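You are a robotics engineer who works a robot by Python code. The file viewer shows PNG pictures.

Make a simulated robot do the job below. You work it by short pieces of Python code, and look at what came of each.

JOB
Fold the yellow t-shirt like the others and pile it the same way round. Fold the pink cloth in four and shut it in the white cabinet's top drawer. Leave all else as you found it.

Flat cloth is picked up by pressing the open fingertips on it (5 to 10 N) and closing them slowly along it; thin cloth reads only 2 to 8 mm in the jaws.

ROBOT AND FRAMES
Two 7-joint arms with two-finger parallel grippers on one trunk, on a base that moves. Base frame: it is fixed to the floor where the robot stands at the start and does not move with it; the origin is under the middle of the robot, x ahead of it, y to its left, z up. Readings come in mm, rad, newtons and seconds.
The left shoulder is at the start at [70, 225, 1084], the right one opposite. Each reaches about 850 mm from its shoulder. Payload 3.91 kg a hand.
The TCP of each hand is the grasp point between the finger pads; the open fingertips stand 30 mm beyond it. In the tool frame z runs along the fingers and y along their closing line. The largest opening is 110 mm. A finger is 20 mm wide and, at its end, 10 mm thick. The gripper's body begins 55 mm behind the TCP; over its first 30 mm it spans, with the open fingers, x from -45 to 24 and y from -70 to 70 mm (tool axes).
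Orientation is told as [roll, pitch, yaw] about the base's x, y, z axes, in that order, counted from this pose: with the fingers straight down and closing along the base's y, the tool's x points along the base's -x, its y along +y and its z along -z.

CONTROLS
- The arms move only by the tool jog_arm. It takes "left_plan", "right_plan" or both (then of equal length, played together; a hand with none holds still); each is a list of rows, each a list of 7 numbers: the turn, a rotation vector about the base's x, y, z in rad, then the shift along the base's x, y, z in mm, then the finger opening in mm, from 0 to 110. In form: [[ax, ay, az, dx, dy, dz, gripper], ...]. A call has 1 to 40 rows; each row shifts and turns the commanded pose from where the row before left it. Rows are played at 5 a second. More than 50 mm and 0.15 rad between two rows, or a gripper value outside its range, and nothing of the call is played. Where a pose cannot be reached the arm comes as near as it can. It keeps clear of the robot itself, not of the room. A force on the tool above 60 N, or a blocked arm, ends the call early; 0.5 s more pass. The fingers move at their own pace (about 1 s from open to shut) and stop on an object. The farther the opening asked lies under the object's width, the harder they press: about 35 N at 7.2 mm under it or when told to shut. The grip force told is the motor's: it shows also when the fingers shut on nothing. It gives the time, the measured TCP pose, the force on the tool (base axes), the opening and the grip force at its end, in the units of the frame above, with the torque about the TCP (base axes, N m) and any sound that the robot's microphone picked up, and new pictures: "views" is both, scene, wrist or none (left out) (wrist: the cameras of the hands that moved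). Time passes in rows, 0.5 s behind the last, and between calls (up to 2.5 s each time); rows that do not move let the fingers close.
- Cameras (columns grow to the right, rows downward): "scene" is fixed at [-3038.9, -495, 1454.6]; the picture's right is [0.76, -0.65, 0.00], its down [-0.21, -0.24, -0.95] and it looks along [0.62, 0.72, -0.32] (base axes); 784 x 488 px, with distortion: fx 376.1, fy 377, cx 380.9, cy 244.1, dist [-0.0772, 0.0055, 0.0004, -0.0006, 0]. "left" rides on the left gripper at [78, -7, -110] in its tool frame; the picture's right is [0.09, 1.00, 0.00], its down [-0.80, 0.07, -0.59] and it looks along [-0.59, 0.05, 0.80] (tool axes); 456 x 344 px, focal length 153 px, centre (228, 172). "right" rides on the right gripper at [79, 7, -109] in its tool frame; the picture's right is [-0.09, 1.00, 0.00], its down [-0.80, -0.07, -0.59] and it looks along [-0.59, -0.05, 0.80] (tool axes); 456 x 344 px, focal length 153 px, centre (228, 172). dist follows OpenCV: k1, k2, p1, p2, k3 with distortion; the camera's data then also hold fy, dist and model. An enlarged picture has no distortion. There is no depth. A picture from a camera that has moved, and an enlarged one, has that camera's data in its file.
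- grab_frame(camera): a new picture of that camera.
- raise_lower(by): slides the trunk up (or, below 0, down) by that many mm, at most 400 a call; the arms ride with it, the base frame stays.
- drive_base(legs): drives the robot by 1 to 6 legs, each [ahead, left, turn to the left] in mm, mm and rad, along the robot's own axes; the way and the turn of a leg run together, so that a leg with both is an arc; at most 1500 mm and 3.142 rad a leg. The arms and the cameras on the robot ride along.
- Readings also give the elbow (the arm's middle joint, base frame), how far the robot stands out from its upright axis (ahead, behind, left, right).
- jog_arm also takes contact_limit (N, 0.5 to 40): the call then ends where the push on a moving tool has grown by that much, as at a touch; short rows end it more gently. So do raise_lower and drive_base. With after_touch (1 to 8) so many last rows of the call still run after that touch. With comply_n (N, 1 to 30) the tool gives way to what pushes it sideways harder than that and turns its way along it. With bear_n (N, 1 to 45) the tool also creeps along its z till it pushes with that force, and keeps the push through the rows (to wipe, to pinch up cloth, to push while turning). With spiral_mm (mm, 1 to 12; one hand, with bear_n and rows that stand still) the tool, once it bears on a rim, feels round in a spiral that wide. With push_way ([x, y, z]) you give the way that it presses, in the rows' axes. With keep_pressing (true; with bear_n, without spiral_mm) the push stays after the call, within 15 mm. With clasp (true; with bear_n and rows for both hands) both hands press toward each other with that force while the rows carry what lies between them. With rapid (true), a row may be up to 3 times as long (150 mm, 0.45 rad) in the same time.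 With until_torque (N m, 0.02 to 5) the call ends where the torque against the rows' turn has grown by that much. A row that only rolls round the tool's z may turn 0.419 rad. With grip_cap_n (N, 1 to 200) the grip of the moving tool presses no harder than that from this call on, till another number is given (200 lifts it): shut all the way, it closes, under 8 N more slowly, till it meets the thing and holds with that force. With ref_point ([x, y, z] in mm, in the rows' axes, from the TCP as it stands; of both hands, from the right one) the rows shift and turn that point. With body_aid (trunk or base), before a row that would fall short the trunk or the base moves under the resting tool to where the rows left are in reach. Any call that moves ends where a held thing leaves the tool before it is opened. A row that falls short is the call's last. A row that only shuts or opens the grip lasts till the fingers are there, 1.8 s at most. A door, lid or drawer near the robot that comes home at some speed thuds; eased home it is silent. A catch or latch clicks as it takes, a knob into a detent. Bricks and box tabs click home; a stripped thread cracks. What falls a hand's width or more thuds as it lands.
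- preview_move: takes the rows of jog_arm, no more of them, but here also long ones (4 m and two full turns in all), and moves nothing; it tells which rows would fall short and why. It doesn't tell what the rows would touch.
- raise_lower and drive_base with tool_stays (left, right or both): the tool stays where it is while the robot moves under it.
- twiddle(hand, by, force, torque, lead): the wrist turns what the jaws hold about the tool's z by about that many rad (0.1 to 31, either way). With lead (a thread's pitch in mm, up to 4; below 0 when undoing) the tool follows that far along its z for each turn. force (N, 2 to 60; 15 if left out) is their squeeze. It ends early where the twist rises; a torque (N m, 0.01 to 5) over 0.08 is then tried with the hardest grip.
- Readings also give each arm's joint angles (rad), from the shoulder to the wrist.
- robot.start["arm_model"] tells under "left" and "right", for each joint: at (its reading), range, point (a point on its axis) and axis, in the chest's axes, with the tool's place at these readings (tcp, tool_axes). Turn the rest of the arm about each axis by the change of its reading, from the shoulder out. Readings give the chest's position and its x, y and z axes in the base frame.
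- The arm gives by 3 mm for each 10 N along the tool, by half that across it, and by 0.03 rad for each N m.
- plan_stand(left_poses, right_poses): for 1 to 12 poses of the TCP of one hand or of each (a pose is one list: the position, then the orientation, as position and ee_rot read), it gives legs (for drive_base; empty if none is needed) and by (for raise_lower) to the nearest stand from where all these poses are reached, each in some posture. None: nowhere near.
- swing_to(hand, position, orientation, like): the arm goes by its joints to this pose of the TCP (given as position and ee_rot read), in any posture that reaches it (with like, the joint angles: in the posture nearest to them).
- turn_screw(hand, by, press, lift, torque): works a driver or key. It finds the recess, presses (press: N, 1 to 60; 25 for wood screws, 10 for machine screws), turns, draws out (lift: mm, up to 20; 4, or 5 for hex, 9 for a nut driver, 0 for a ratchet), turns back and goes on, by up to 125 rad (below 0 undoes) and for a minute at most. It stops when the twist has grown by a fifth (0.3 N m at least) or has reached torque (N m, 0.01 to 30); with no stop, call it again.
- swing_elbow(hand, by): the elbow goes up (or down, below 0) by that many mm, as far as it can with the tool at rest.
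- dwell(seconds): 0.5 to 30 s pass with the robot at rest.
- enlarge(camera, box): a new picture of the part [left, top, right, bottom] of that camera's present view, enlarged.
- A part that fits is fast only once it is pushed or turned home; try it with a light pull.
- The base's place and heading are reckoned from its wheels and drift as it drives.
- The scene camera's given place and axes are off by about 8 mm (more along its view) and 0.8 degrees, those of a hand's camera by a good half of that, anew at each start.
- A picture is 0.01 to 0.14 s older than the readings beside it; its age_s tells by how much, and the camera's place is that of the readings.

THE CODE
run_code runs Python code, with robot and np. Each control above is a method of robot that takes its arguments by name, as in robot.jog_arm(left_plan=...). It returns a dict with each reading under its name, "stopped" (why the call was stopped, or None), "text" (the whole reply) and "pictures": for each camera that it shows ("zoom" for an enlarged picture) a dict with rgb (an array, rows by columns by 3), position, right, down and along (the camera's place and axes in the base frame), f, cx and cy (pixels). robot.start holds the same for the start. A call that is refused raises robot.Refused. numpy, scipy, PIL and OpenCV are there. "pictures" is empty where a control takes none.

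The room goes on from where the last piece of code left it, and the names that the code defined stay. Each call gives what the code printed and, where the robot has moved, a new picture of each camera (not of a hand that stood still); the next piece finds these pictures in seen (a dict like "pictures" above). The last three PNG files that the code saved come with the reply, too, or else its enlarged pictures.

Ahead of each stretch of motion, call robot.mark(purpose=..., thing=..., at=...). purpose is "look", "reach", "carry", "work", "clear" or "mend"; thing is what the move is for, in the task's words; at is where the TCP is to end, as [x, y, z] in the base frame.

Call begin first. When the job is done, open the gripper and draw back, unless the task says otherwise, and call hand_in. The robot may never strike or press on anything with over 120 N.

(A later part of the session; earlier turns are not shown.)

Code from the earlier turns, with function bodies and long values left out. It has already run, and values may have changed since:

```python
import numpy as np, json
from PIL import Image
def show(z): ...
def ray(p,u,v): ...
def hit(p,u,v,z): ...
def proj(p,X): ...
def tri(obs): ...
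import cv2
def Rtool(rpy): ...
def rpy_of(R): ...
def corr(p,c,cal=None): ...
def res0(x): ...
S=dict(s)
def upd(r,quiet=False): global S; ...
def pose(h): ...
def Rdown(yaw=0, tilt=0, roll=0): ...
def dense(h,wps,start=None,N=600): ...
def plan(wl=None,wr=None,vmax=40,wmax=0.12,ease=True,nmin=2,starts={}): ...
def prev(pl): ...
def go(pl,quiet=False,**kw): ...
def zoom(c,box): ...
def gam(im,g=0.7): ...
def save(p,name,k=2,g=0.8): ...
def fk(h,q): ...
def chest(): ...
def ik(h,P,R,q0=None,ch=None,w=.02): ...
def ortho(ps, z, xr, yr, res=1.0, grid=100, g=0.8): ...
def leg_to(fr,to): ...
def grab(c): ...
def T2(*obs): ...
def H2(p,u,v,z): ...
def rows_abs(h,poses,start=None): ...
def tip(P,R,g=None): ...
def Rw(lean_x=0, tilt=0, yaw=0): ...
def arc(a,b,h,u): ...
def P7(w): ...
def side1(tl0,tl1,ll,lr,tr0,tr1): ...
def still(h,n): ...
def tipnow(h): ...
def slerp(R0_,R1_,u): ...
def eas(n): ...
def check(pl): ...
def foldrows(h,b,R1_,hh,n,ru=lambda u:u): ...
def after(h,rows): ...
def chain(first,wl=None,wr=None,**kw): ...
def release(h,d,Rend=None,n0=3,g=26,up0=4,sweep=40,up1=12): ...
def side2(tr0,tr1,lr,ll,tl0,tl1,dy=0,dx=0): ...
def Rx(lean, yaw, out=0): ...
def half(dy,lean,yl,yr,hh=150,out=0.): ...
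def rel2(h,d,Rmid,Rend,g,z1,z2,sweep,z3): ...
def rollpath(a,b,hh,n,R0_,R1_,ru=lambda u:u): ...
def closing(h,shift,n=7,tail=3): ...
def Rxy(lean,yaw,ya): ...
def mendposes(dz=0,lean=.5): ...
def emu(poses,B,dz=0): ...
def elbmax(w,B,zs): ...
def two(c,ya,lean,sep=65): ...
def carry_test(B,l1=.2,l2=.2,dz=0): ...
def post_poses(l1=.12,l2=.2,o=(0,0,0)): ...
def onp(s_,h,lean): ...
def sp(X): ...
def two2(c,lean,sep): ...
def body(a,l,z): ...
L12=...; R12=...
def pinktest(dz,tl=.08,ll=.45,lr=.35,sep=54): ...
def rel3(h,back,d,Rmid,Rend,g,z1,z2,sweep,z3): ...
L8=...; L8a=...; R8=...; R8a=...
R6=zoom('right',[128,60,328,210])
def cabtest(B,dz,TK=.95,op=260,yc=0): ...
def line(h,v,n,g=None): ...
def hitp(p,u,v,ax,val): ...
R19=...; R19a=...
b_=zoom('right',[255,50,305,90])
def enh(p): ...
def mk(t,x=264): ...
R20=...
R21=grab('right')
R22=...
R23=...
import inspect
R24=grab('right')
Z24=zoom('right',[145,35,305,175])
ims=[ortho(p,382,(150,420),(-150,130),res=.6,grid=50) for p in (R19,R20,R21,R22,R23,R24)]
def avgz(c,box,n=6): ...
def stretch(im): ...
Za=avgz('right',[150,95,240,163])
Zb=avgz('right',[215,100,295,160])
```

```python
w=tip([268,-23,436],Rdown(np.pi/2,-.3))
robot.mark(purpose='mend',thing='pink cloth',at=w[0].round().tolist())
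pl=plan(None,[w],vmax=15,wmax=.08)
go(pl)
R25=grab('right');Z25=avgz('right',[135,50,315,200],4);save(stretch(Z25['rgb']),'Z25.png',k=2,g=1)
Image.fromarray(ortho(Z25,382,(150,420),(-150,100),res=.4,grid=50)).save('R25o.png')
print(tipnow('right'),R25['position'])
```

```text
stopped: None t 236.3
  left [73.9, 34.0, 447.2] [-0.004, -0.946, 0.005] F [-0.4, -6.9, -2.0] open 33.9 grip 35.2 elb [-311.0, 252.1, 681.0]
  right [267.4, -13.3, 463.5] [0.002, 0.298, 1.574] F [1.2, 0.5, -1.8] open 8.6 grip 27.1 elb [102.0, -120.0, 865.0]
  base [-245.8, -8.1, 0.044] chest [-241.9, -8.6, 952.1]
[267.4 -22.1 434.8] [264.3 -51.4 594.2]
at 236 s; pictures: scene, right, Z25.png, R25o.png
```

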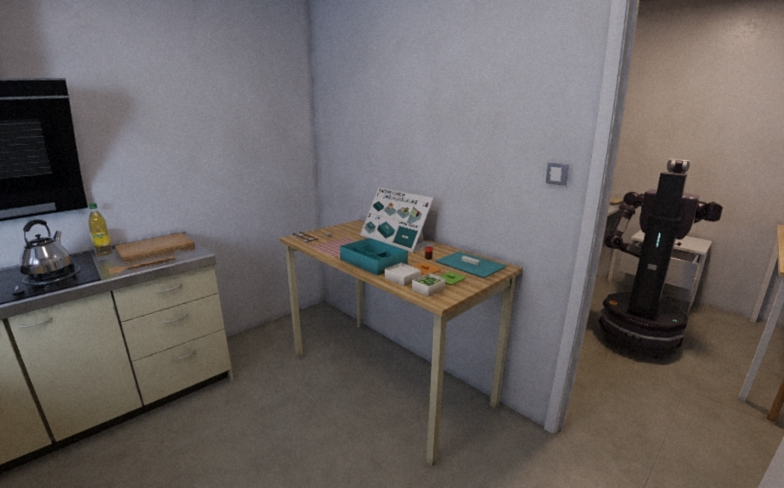

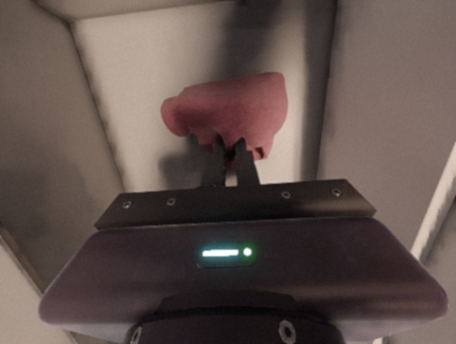

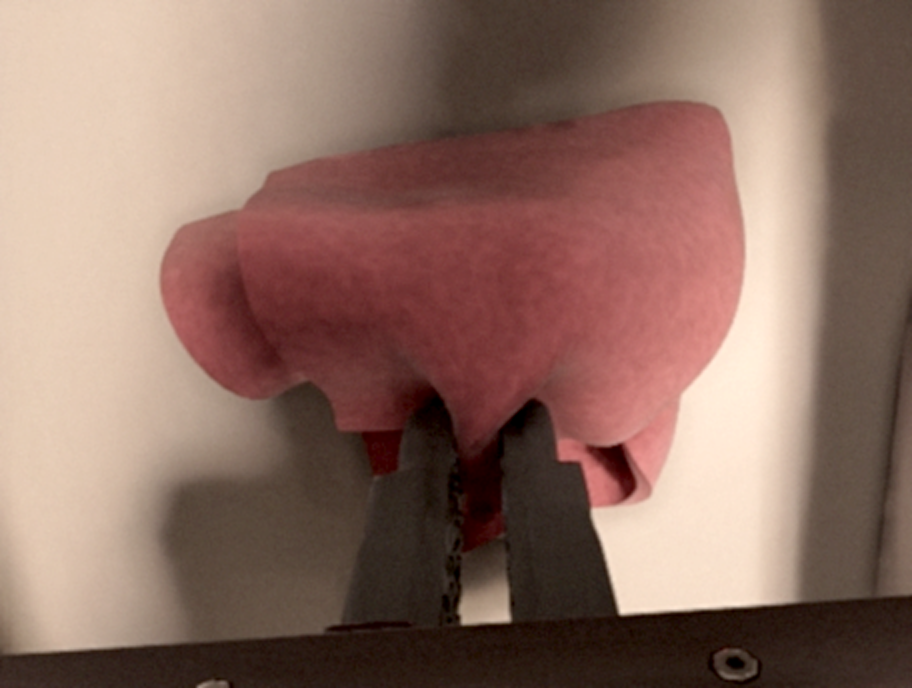

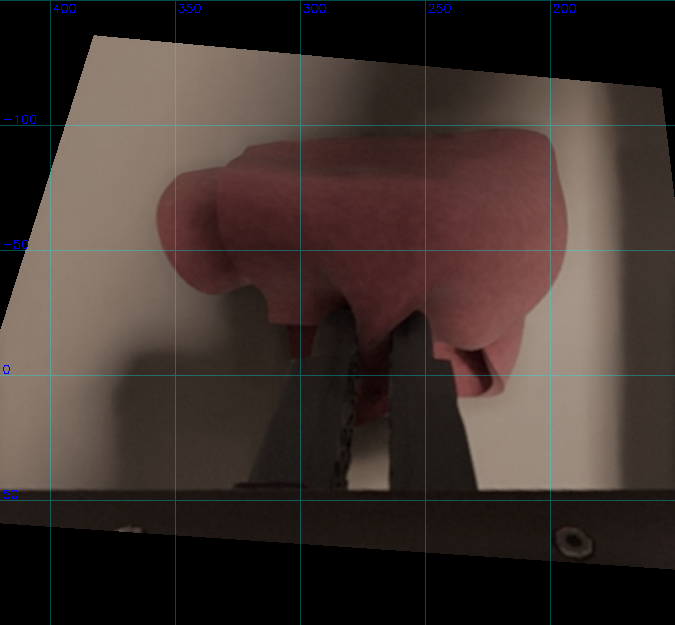

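```python
ims=[]
for nm in ('R15','R16','R17','R18'):
    p=globals()[nm];print(nm,p['position'].round(),p['along'].round(2));ims.append(gam(cv2.resize(p['rgb'],None,fx=1.5,fy=1.5,interpolation=cv2.INTER_CUBIC),.8))
Image.fromarray(np.vstack([np.hstack(ims[:2]),np.hstack(ims[2:])])).save('old.png')
ims=[gam(cv2.resize(globals()[nm]['rgb'],None,fx=1.5,fy=1.5,interpolation=cv2.INTER_CUBIC),.7) for nm in ('R19a','R20a','R22a','R23a')]
Image.fromarray(np.vstack([np.hstack(ims[:2]),np.hstack(ims[2:])])).save('old2.png')
Zc=avgz('right',[190,120,280,188],8);save(stretch(Zc['rgb']),'Zc.png',k=2,g=.8)
```

```text
R15 [  84. -171.  721.] [ 0.7  0.2 -0.7]
R16 [ 107. -167.  815.] [ 0.7  0.1 -0.7]
R17 [ 107. -167.  815.] [ 0.7  0.1 -0.7]
R18 [193. -14. 534.] [ 0.6 -0.1 -0.8]
at 236 s; pictures: old.png, old2.png, Zc.png
```

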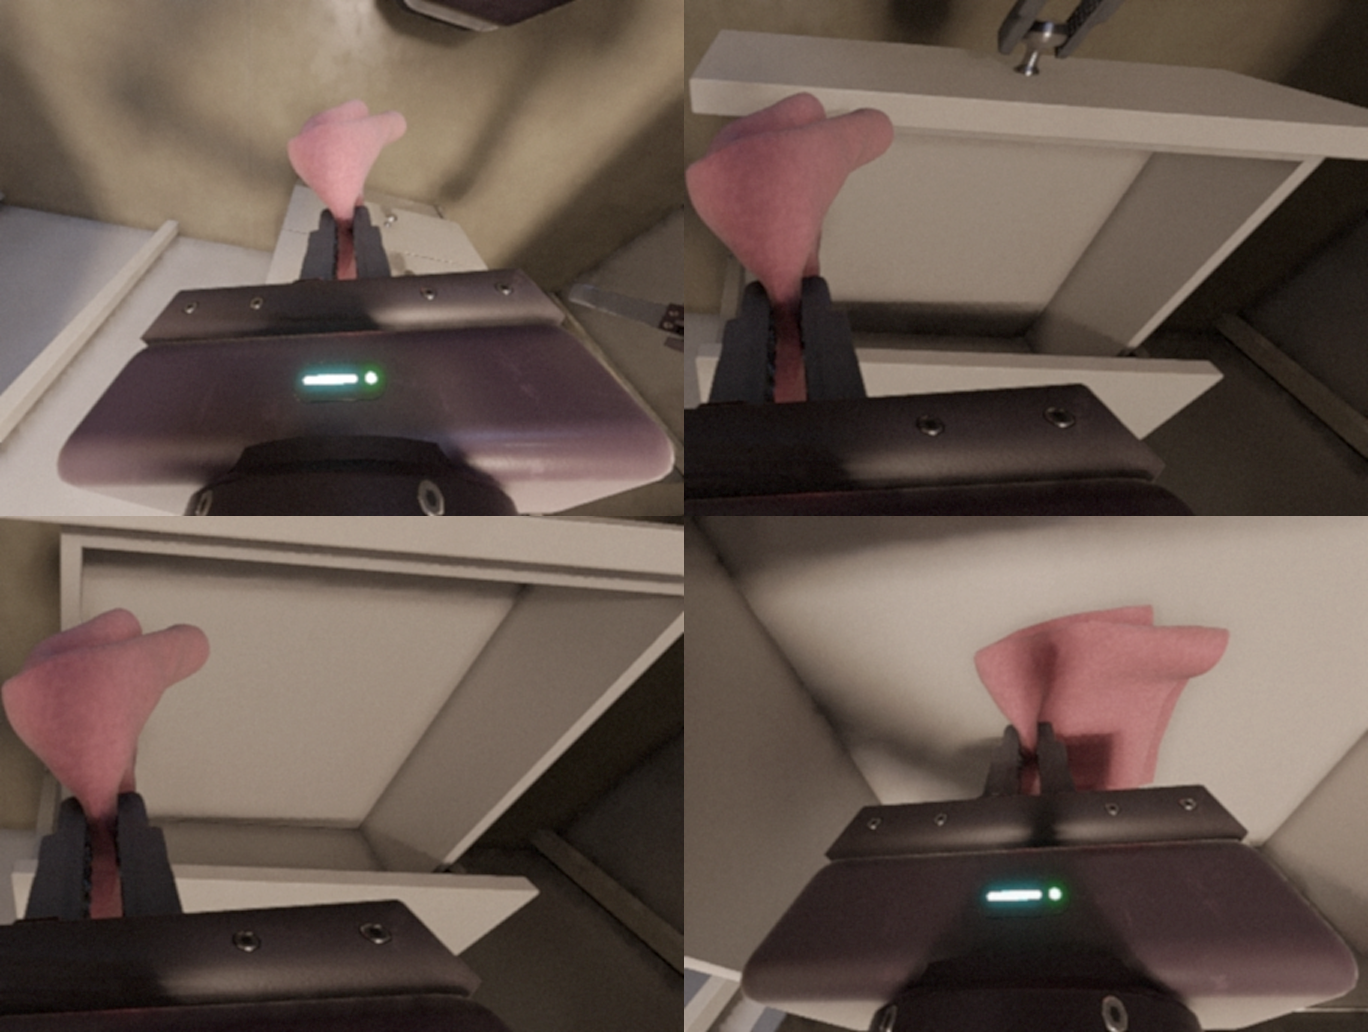

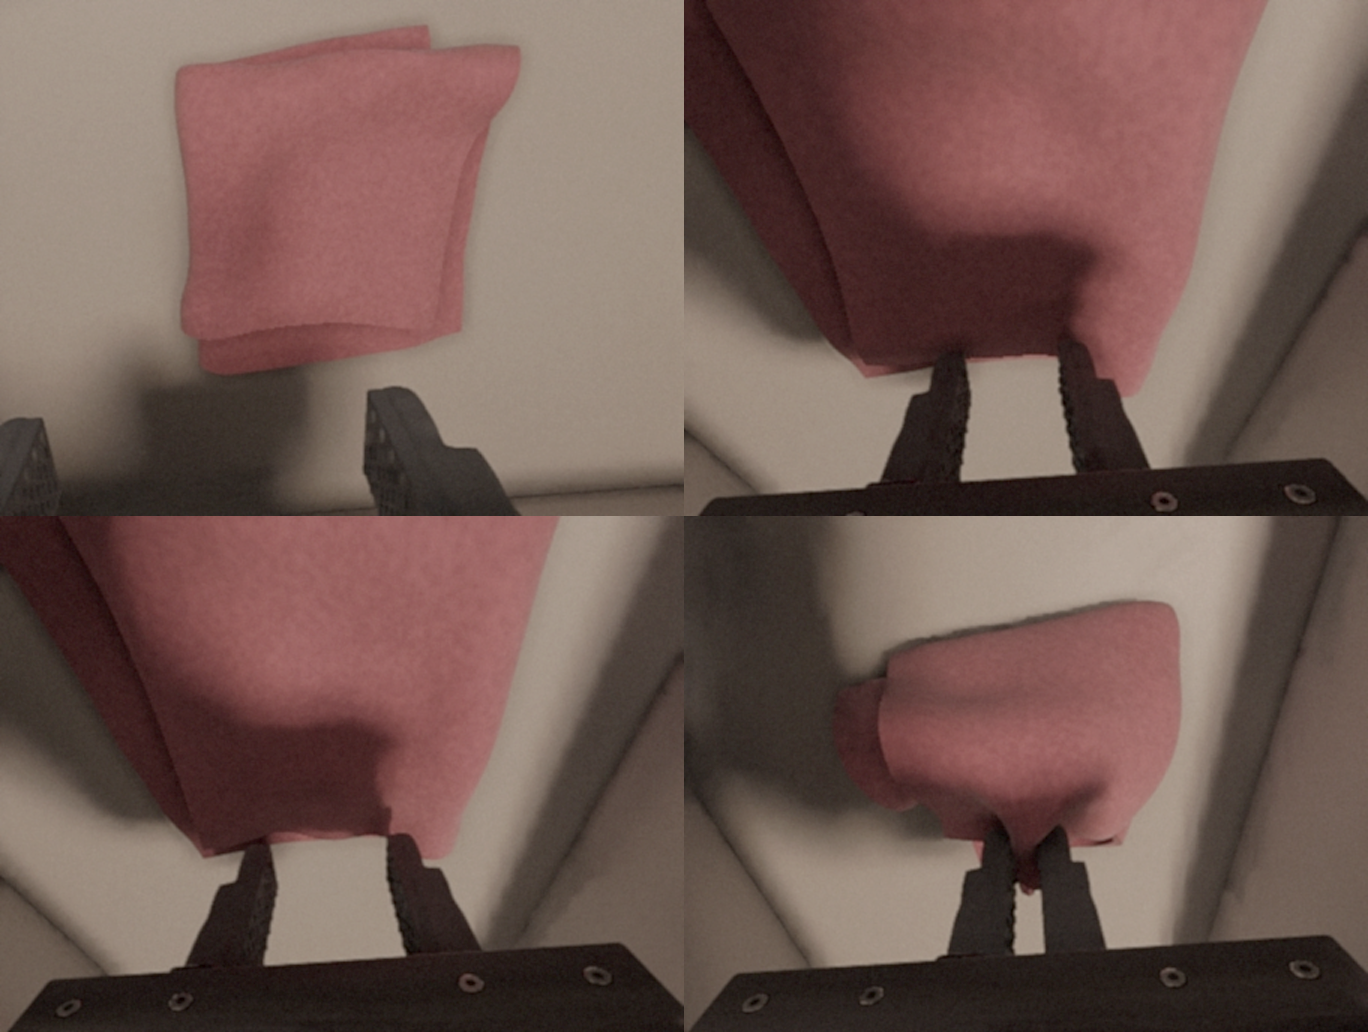

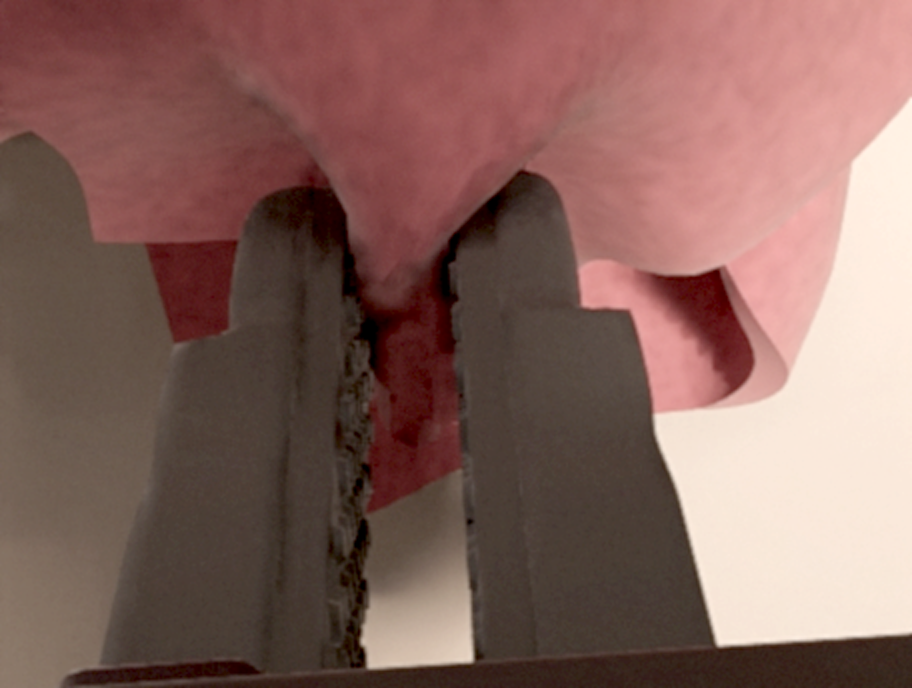

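```python
RC=Rdown(np.pi/2+.09,.03)
ws=[tip([263,-1,427],Rdown(np.pi/2+.04,-.14)),tip([257,17,402],RC)]
robot.mark(purpose='mend',thing='pink cloth',at=ws[-1][0].round().tolist())
pl=plan(None,ws,vmax=9,wmax=.06)
if check(pl):
    go(pl)
    R26=grab('right');Z26=avgz('right',[115,15,335,200],4);save(stretch(Z26['rgb']),'Z26.png',k=2,g=.9)
    Image.fromarray(ortho(Z26,382,(150,420),(-150,100),res=.4,grid=50)).save('R26o.png')
    print(tipnow('right'),R26['position'])
```

```text
right_plan 7 max step 9.9 0.067
7 rows: every row is in reach
stopped: None t 238.1
  left [73.9, 34.0, 447.2] [-0.005, -0.946, 0.005] F [-0.4, -6.3, -2.1] open 33.9 grip 36.1 elb [-310.0, 252.0, 682.0]
  right [257.3, 16.4, 432.4] [-0.004, -0.028, 1.658] F [-0.1, 0.9, -1.1] open 8.6 grip 26.7 elb [118.0, -183.0, 862.0]
  base [-245.8, -8.1, 0.044] chest [-241.9, -8.6, 953.6]
[257.3  17.2 402.4] [260.4 -61.8 544. ]
at 238 s; pictures: scene, right, Z26.png, R26o.png
```

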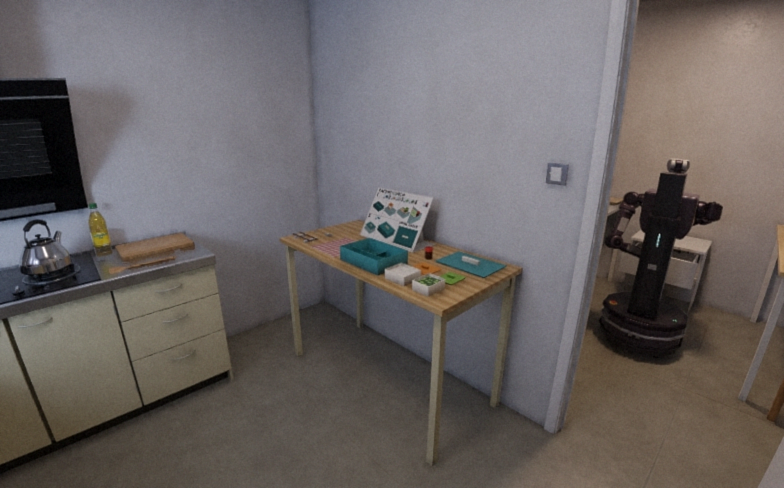

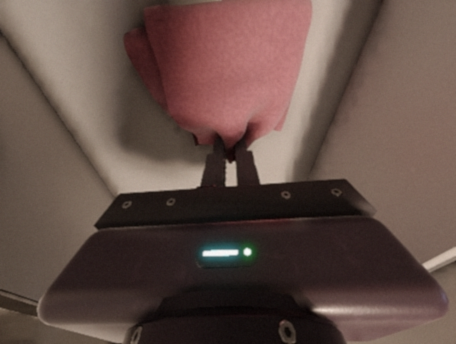

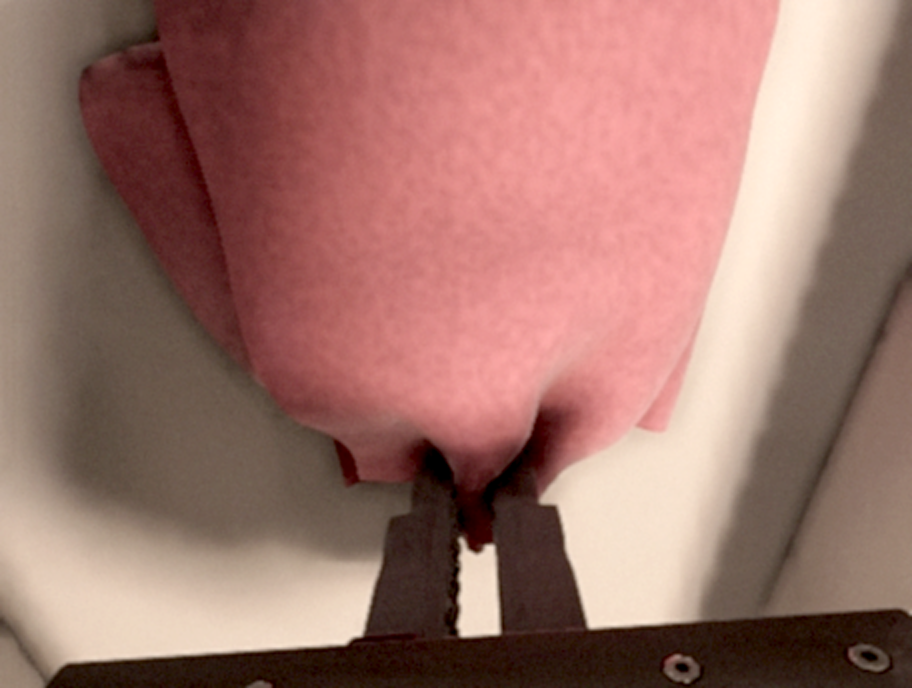

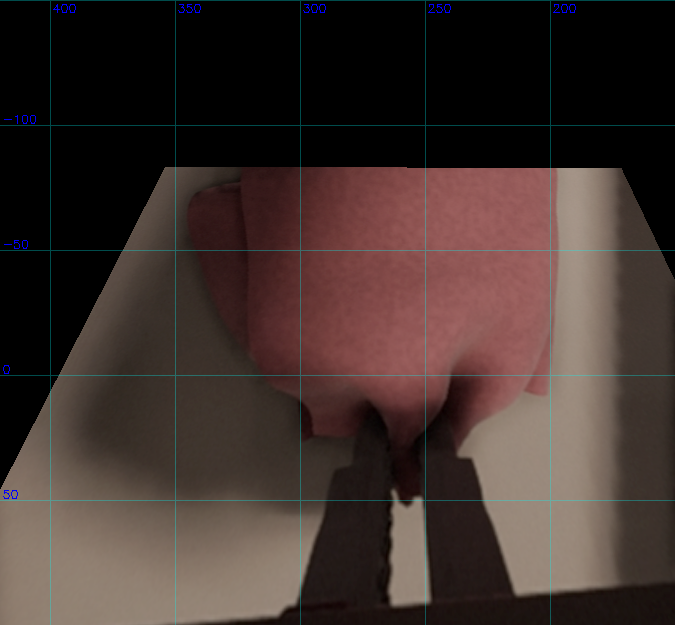

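```python
Zd=avgz('right',[228,95,308,160],6);save(stretch(Zd['rgb']),'Zd.png',k=2,g=1.1)
Ze=avgz('right',[155,105,240,170],6);save(stretch(Ze['rgb']),'Ze.png',k=2,g=.8)
Zf=avgz('right',[110,0,330,166],4)
Image.fromarray(ortho(Zf,384,(150,400),(-120,70),res=.3,grid=25)).save('R26o.png')
```

```text
at 238 s; pictures: Zd.png, Ze.png, R26o.png
```

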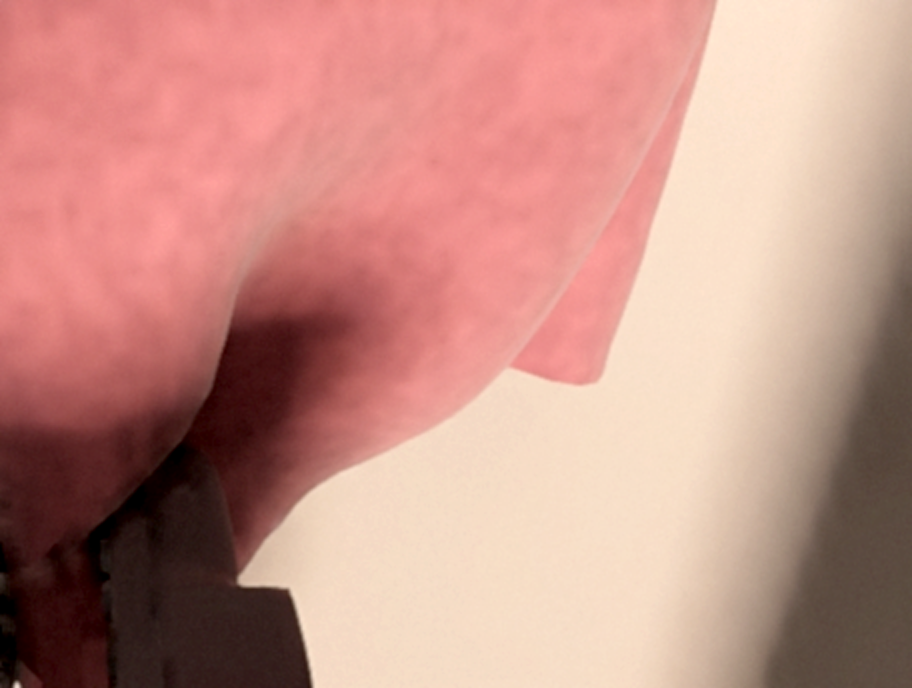

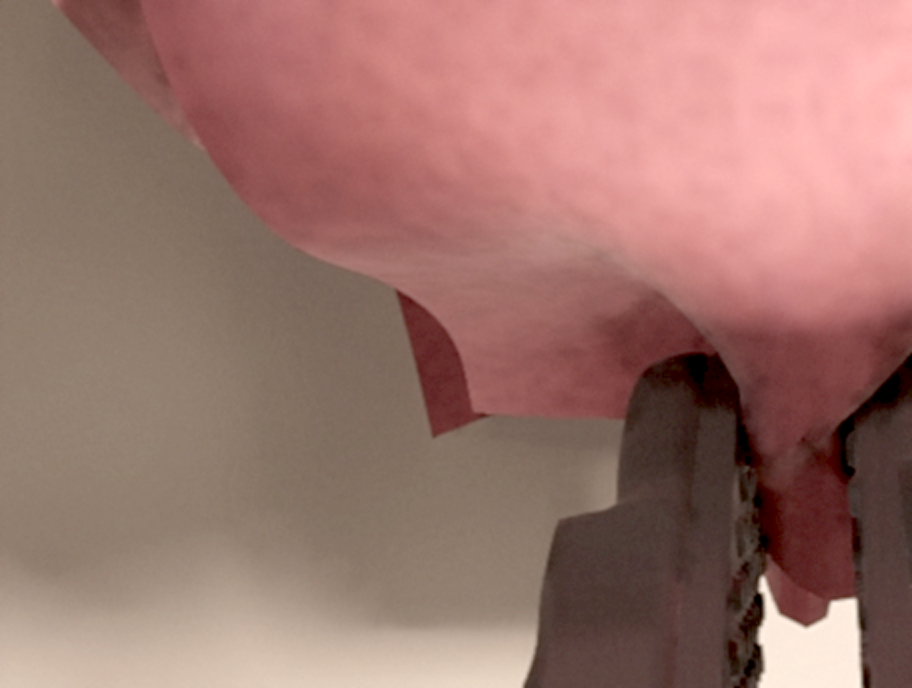

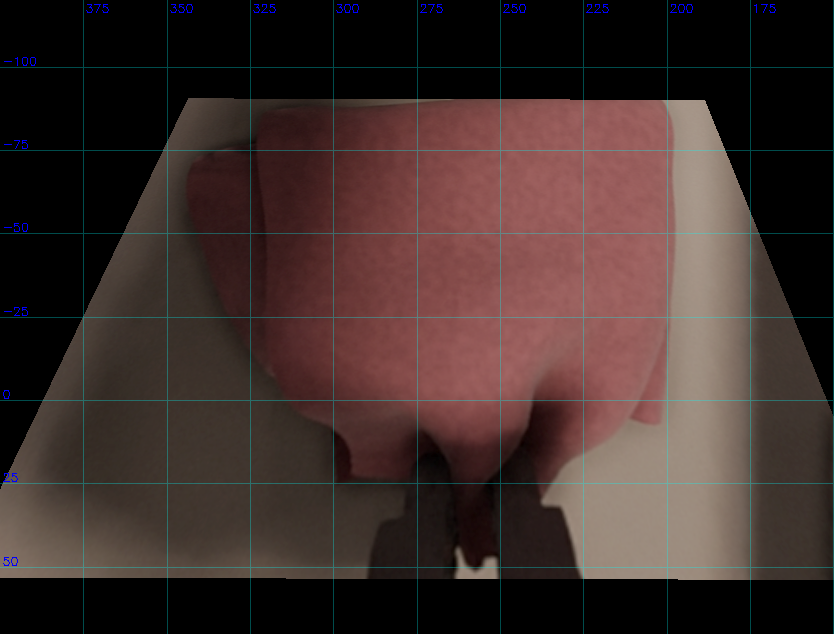

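```python
w=tip([258,15,384],RC)
robot.mark(purpose='mend',thing='pink cloth',at=w[0].round().tolist())
rows=plan(None,[w],vmax=5,wmax=.06)['right_plan']
rows+=[[0,0,0,0,0,0,g] for g in (14,22,30,38,46,52)]
go({'right_plan':rows})
R27=grab('right');Z27=avgz('right',[90,0,350,196],4);save(stretch(Z27['rgb']),'Z27.png',k=2,g=.9)
Image.fromarray(ortho(Z27,384,(150,400),(-120,70),res=.3,grid=25)).save('R27o.png')
print(tipnow('right'),R27['position'])
```

```text
stopped: None t 241.4
  left [73.9, 34.0, 447.2] [-0.005, -0.946, 0.005] F [-0.3, -5.5, -2.2] open 33.9 grip 35.1 elb [-310.0, 252.0, 682.0]
  right [258.6, 13.8, 415.2] [0.007, -0.033, 1.662] F [0.9, 0.1, 0.6] open 51.5 grip 0.0 elb [112.0, -176.0, 849.0]
  base [-245.8, -8.1, 0.044] chest [-242.0, -8.7, 953.5]
[258.3  14.8 385.2] [263.2 -64.7 526.5]
at 241 s; pictures: scene, right, Z27.png, R27o.png
```

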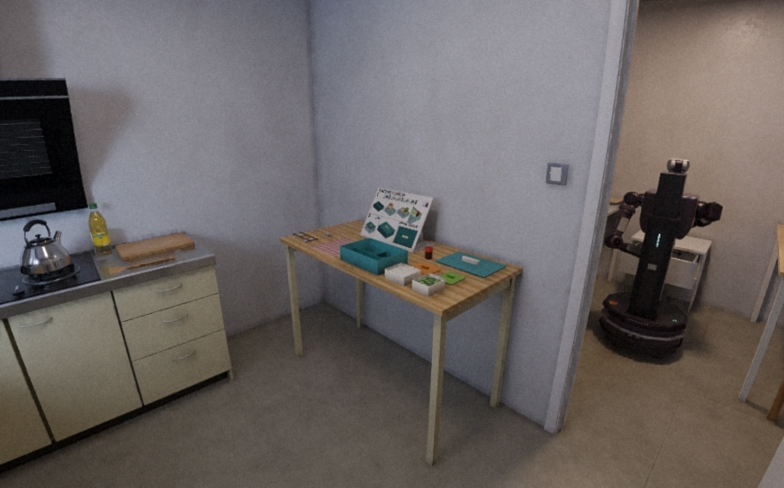

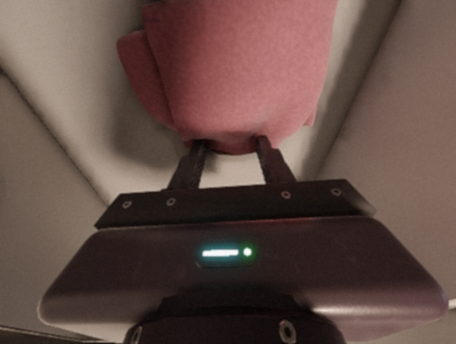

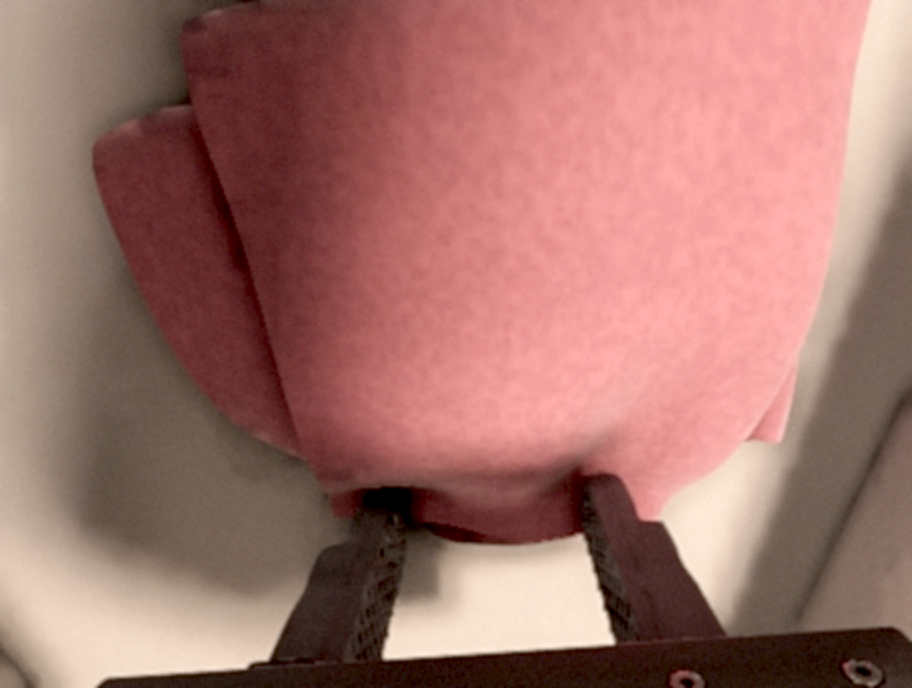

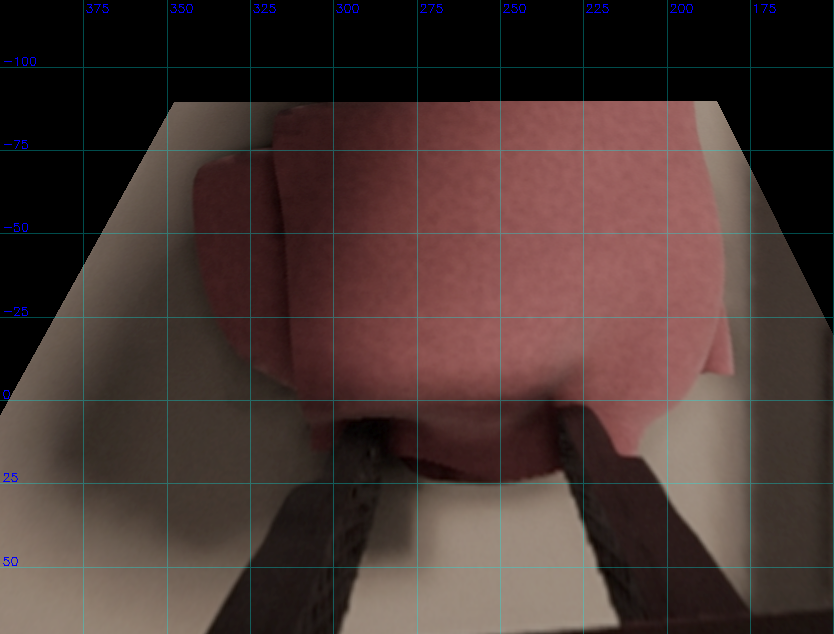

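```python
ws=[tip([258,15,420],RC,52),tip([256,10,500],Rdown(np.pi/2+.05,-.05),52),tip([250,10,590],Rdown(np.pi/2,-.15),52)]
robot.mark(purpose='clear',thing='pink cloth',at=ws[-1][0].round().tolist())
pl=plan(None,ws,vmax=28,wmax=.08)
if check(pl):
    go(pl)
    R28=grab('right')
    uv=proj(R28,np.array([260,-35,384.]));print(uv)
    Z28=avgz('right',[int(uv[0]-66),int(uv[1]-50),int(uv[0]+66),int(uv[1]+50)],6);save(stretch(Z28['rgb']),'Z28.png',k=2,g=.9)
    Image.fromarray(ortho(Z28,384,(150,400),(-130,70),res=.3,grid=25)).save('R28o.png')
    print(tipnow('right'),R28['position'])
```

```text
right_plan 9 max step 28.2 0.039
9 rows: every row is in reach
stopped: None t 243.7
  left [73.9, 34.0, 447.2] [-0.005, -0.946, 0.005] F [-0.6, -4.9, -2.1] open 33.9 grip 34.5 elb [-311.0, 252.0, 681.0]
  right [249.7, 13.8, 618.9] [-0.004, 0.148, 1.569] F [0.8, 2.1, -1.7] open 51.9 grip 0.2 elb [131.0, -188.0, 991.0]
  base [-245.8, -8.1, 0.044] chest [-241.9, -8.7, 951.4]
[224.6  95.5]
[249.8   9.4 589.2] [245.8 -43.4 742.5]
at 244 s; pictures: scene, right, Z28.png, R28o.png
```

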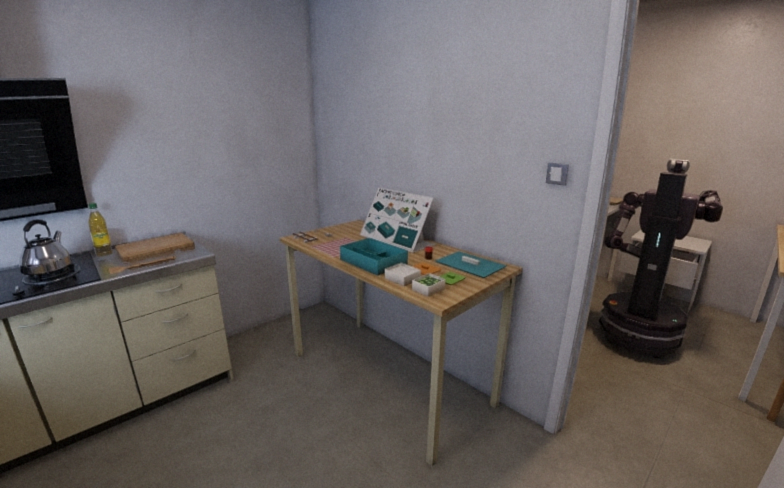

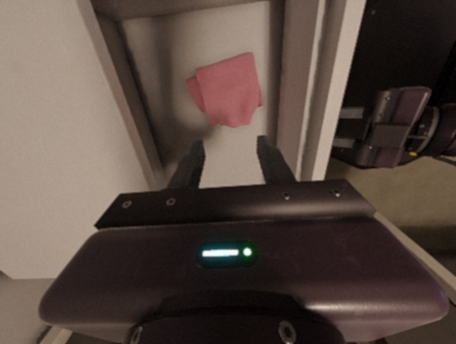

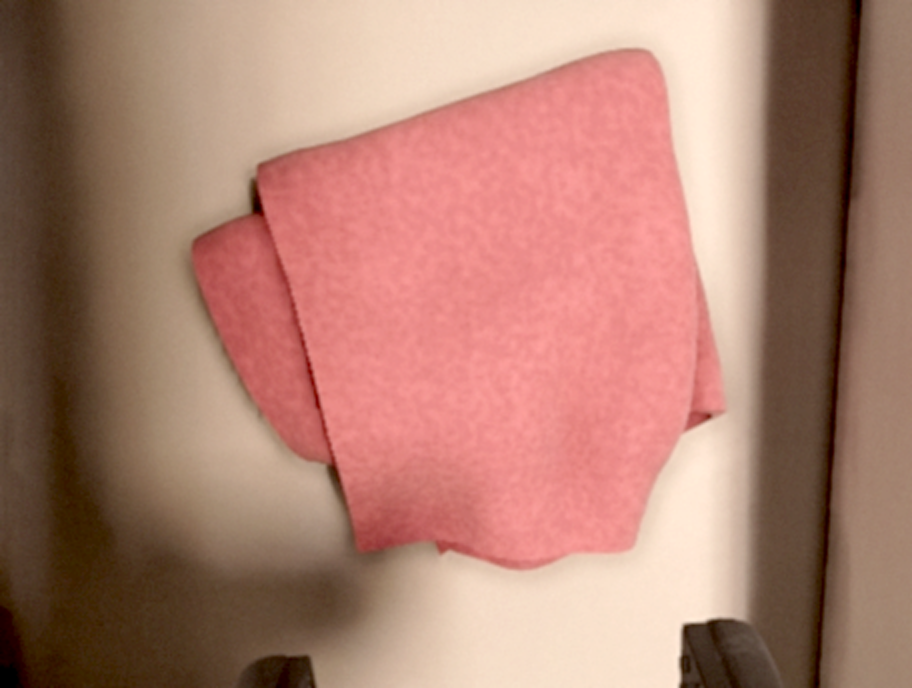

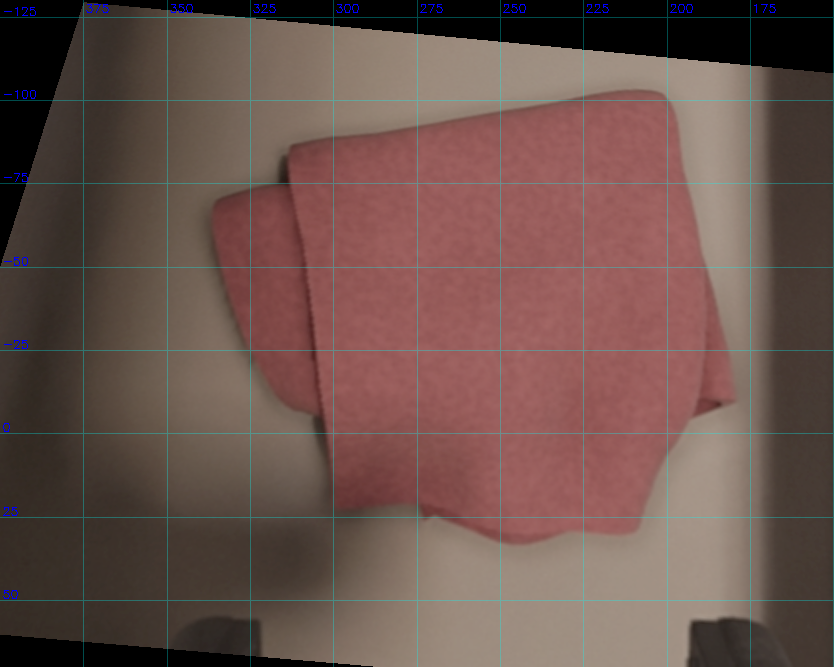

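```python
ims=[]
for nm in ('R11a','L12a','R12a','R13','L14a','R14a'):
    p=globals()[nm];print(nm,p['position'].round(),p['along'].round(2));ims.append(gam(p['rgb'],.8))
Image.fromarray(np.vstack([np.hstack(ims[:3]),np.hstack(ims[3:])])).save('old.png')
def pinkmask(im):
    f=im.astype(float)+1;m=((f[...,0]/f[...,1])>1.33).astype(np.uint8)
    m=cv2.morphologyEx(m,cv2.MORPH_OPEN,np.ones((3,3)));n,l,st,_=cv2.connectedComponentsWithStats(m);return (l==1+st[1:,4].argmax()).astype(np.uint8)
def meas(p,z,xr,yr):
    m=pinkmask(ortho(p,z,xr,yr,res=.5,grid=0,g=1));c=max(cv2.findContours(m,0,1)[0],key=len);r=cv2.minAreaRect(c)
    return dict(area=m.sum()/4,hull=cv2.contourArea(cv2.convexHull(c))/4,rect=(round(r[1][0]/2),round(r[1][1]/2)),fill=round(m.sum()/r[1][0]/r[1][1],2))
print('before',meas(R19a,384,(150,400),(-130,130)));print('now',meas(Z28,384,(150,400),(-130,70)))
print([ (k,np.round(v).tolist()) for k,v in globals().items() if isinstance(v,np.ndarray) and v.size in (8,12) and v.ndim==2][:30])
```

```text
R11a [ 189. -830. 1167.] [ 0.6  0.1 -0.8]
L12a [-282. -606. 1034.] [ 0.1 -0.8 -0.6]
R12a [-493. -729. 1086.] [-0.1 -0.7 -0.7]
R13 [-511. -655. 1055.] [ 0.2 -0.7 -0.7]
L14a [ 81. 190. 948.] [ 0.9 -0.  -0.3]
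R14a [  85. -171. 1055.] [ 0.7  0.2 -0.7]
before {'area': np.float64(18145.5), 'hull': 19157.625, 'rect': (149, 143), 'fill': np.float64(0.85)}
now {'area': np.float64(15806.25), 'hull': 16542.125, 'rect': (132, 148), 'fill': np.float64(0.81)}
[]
at 244 s; pictures: old.png
```

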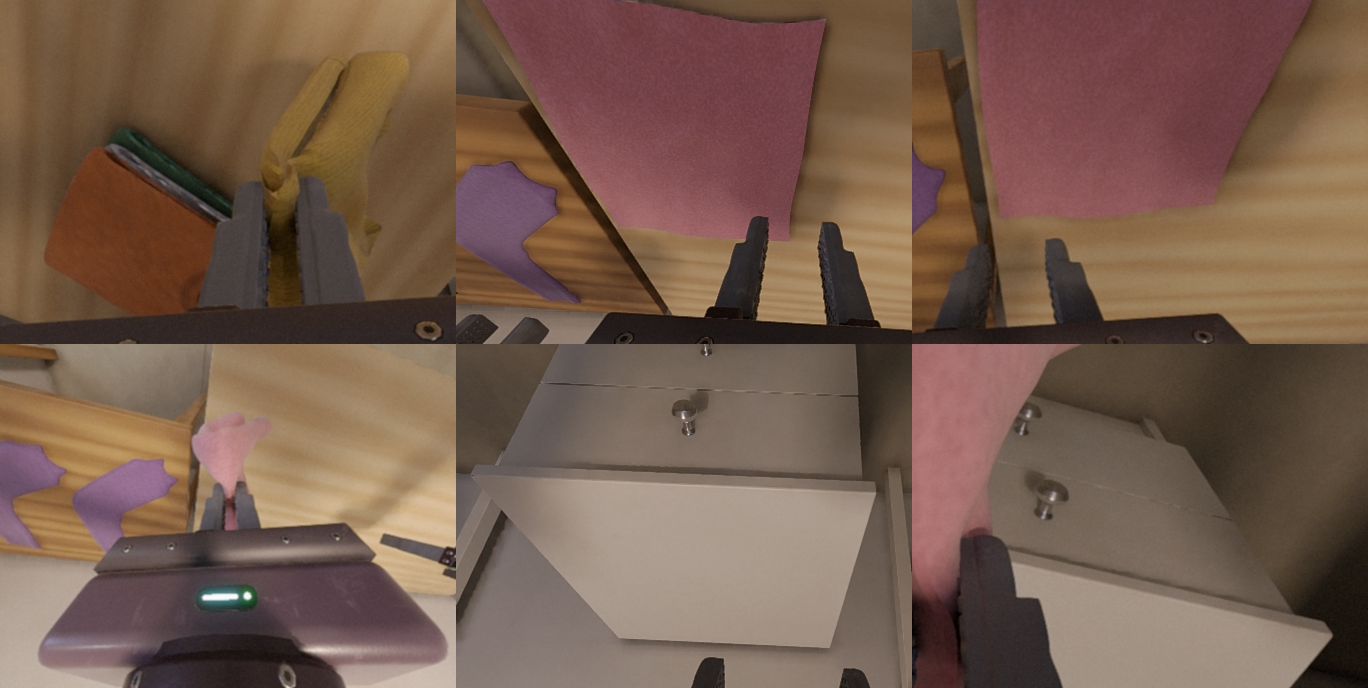

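```python
import glob,os
fs=sorted(glob.glob('*.png'),key=os.path.getmtime);print(fs[-70:])
pics=[k for k,v in globals().items() if isinstance(v,dict) and 'rgb' in v];print(pics)
o=ortho([L12,R12],783,(-650,-150),(-1000,-550),res=1,grid=50);Image.fromarray(o).save('flat.png')
```

```text
['ft.png', 'p1.png', 'p2.png', 'p3.png', 'l2.png', 'r2.png', 'q1.png', 'q2.png', 'q3.png', 'r1.png', 'l3.png', 'r3.png', 'o1.png', 'o2.png', 'c.png', 'a.png', 'b.png', 'R24.png', 'L24.png', 'R24o.png', 'Z24.png', 'cmp.png', 'Za.png', 'Zb.png', 'Z25.png', 'R25o.png', 'old2.png', 'Zc.png', 'Z26.png', 'Zd.png', 'Ze.png', 'R26o.png', 'Z27.png', 'R27o.png', 'Z28.png', 'R28o.png', 'old.png']
['v', 'p', 'C', 'L0', 'R0', 'D', 'E', 'F', 'Ec', 'Fc', 'L1', 'R1', 'P1', 'P2', 'P3', 'L0c', 'R0c', 'L2', 'R2', 'Q1', 'Q2', 'Q3', 'Q4', 'Q5', 'L3', 'R3', 'L3a', 'L3b', 'R3a', 'R3b', 'R3c', 'a', 'R4', 'L4', 'L5', 'R5', 'L5f', 'R5f', 'b_', 'L6', 'R6', 'L7', 'R7', 'R7a', 'L7a', 'L8', 'R8', 'L8a', 'R8a', 'L9', 'L9a', 'L10', 'R10', 'L10a', 'R10a', 'hz', 'L11', 'R11', 'L11a', 'R11a', 'L12', 'R12', 'L12a', 'R12a', 'Lg', 'Rg', 'R13', 'L14', 'R14', 'L14a', 'R14a', 'Lk', 'Rk_', 'L15', 'R15', 'L15a', 'R16', 'R17', 'R16s', 'sc', 'R18', 'R19', 'R19a', 'R20', 'R20a', 'R21', 'R22', 'R22a', 'R23', 'R23a', 'R24', 'L24', 'Z24', 'Za', 'Zb', 'R25', 'Z25', 'Zc', 'R26', 'Z26', 'Zd', 'Ze', 'Zf', 'R27', 'Z27', 'R28', 'Z28']
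at 244 s; pictures: flat.png
```

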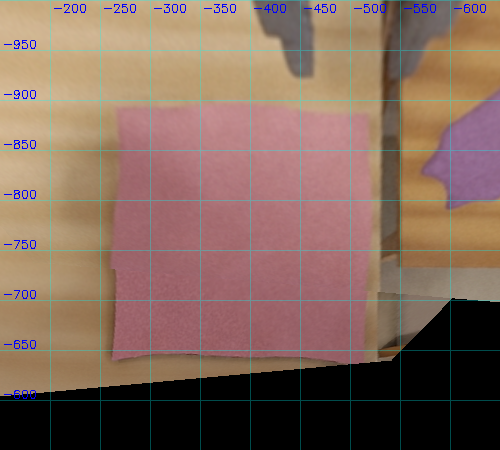

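```python
import linecache
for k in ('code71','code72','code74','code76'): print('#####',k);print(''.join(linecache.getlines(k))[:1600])
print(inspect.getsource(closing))
for nm in ('L8a','R8a','b_','R6'): print(nm,globals()[nm]['position'].round())
Image.fromarray(np.vstack([np.hstack([gam(L8a['rgb'],.8),gam(R8a['rgb'],.8)]),np.hstack([gam(b_['rgb'],.8),gam(R6['rgb'],.8)])])).save('old.png')
Image.fromarray(np.hstack([ortho([L8,L8a],796,(-420,-220),(-820,-590),.4,grid=20),ortho([R8,R8a],796,(-420,-220),(-820,-590),.4,grid=20)])).save('a.png')
Zw=avgz('right',[240,20,400,140],4);save(Zw,'b.png',g=.7)
```

```text
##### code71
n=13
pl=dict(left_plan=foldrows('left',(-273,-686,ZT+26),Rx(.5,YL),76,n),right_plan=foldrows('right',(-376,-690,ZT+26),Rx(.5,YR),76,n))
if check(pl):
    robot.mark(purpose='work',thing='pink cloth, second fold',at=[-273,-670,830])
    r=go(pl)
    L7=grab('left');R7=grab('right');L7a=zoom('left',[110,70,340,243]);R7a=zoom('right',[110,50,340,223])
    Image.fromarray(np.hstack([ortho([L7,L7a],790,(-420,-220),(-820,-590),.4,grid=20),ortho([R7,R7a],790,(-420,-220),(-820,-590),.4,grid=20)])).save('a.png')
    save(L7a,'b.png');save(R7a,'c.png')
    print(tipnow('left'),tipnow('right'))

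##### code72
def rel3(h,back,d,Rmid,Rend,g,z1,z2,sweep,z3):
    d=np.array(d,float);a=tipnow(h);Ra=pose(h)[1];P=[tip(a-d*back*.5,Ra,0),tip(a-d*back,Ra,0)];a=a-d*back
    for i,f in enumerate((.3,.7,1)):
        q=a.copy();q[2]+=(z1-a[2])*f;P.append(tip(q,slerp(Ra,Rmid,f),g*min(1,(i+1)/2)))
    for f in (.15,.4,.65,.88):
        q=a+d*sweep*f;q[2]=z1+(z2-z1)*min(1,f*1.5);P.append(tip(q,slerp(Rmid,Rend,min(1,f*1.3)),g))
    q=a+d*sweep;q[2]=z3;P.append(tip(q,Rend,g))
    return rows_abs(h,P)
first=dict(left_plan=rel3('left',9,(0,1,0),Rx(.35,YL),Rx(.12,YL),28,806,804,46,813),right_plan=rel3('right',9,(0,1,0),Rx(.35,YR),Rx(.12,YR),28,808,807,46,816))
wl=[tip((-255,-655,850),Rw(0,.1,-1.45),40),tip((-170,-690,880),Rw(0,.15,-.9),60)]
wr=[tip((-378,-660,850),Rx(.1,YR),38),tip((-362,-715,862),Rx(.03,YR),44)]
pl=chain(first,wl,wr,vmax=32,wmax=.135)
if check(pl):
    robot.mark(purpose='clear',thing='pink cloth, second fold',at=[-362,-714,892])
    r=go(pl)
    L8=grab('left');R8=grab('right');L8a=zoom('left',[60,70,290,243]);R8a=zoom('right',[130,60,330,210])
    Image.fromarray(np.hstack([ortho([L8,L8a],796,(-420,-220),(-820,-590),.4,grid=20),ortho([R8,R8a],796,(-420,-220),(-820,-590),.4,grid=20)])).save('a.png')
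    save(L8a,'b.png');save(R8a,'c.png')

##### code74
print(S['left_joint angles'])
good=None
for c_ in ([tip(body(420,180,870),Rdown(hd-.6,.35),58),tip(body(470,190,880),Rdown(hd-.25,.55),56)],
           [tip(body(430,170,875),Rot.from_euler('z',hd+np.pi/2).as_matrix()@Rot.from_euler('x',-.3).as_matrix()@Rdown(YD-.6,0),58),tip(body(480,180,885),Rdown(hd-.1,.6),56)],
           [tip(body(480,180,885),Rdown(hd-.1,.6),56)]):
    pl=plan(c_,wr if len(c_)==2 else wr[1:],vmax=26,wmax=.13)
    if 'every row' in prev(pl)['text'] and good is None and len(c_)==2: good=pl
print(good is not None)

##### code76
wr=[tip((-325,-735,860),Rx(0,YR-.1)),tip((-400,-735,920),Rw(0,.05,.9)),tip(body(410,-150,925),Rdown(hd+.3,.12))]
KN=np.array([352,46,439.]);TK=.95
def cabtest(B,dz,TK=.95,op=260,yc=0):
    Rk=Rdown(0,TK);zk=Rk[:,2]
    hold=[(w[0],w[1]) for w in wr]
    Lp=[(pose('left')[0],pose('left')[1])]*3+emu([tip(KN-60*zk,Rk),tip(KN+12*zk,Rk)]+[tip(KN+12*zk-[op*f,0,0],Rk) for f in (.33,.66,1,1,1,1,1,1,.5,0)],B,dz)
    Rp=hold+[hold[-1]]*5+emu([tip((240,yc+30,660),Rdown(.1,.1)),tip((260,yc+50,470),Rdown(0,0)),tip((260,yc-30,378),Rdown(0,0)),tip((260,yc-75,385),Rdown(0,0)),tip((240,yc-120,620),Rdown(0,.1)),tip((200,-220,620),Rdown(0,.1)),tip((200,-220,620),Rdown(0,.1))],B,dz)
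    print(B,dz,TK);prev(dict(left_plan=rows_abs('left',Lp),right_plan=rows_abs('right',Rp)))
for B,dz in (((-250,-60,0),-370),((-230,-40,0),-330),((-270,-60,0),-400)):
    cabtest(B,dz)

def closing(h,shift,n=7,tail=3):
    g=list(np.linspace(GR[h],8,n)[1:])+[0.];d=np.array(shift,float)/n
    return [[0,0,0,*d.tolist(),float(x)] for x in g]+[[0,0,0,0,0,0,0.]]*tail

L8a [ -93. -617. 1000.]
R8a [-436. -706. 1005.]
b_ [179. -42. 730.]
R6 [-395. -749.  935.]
at 244 s; pictures: old.png, a.png, b.png
```

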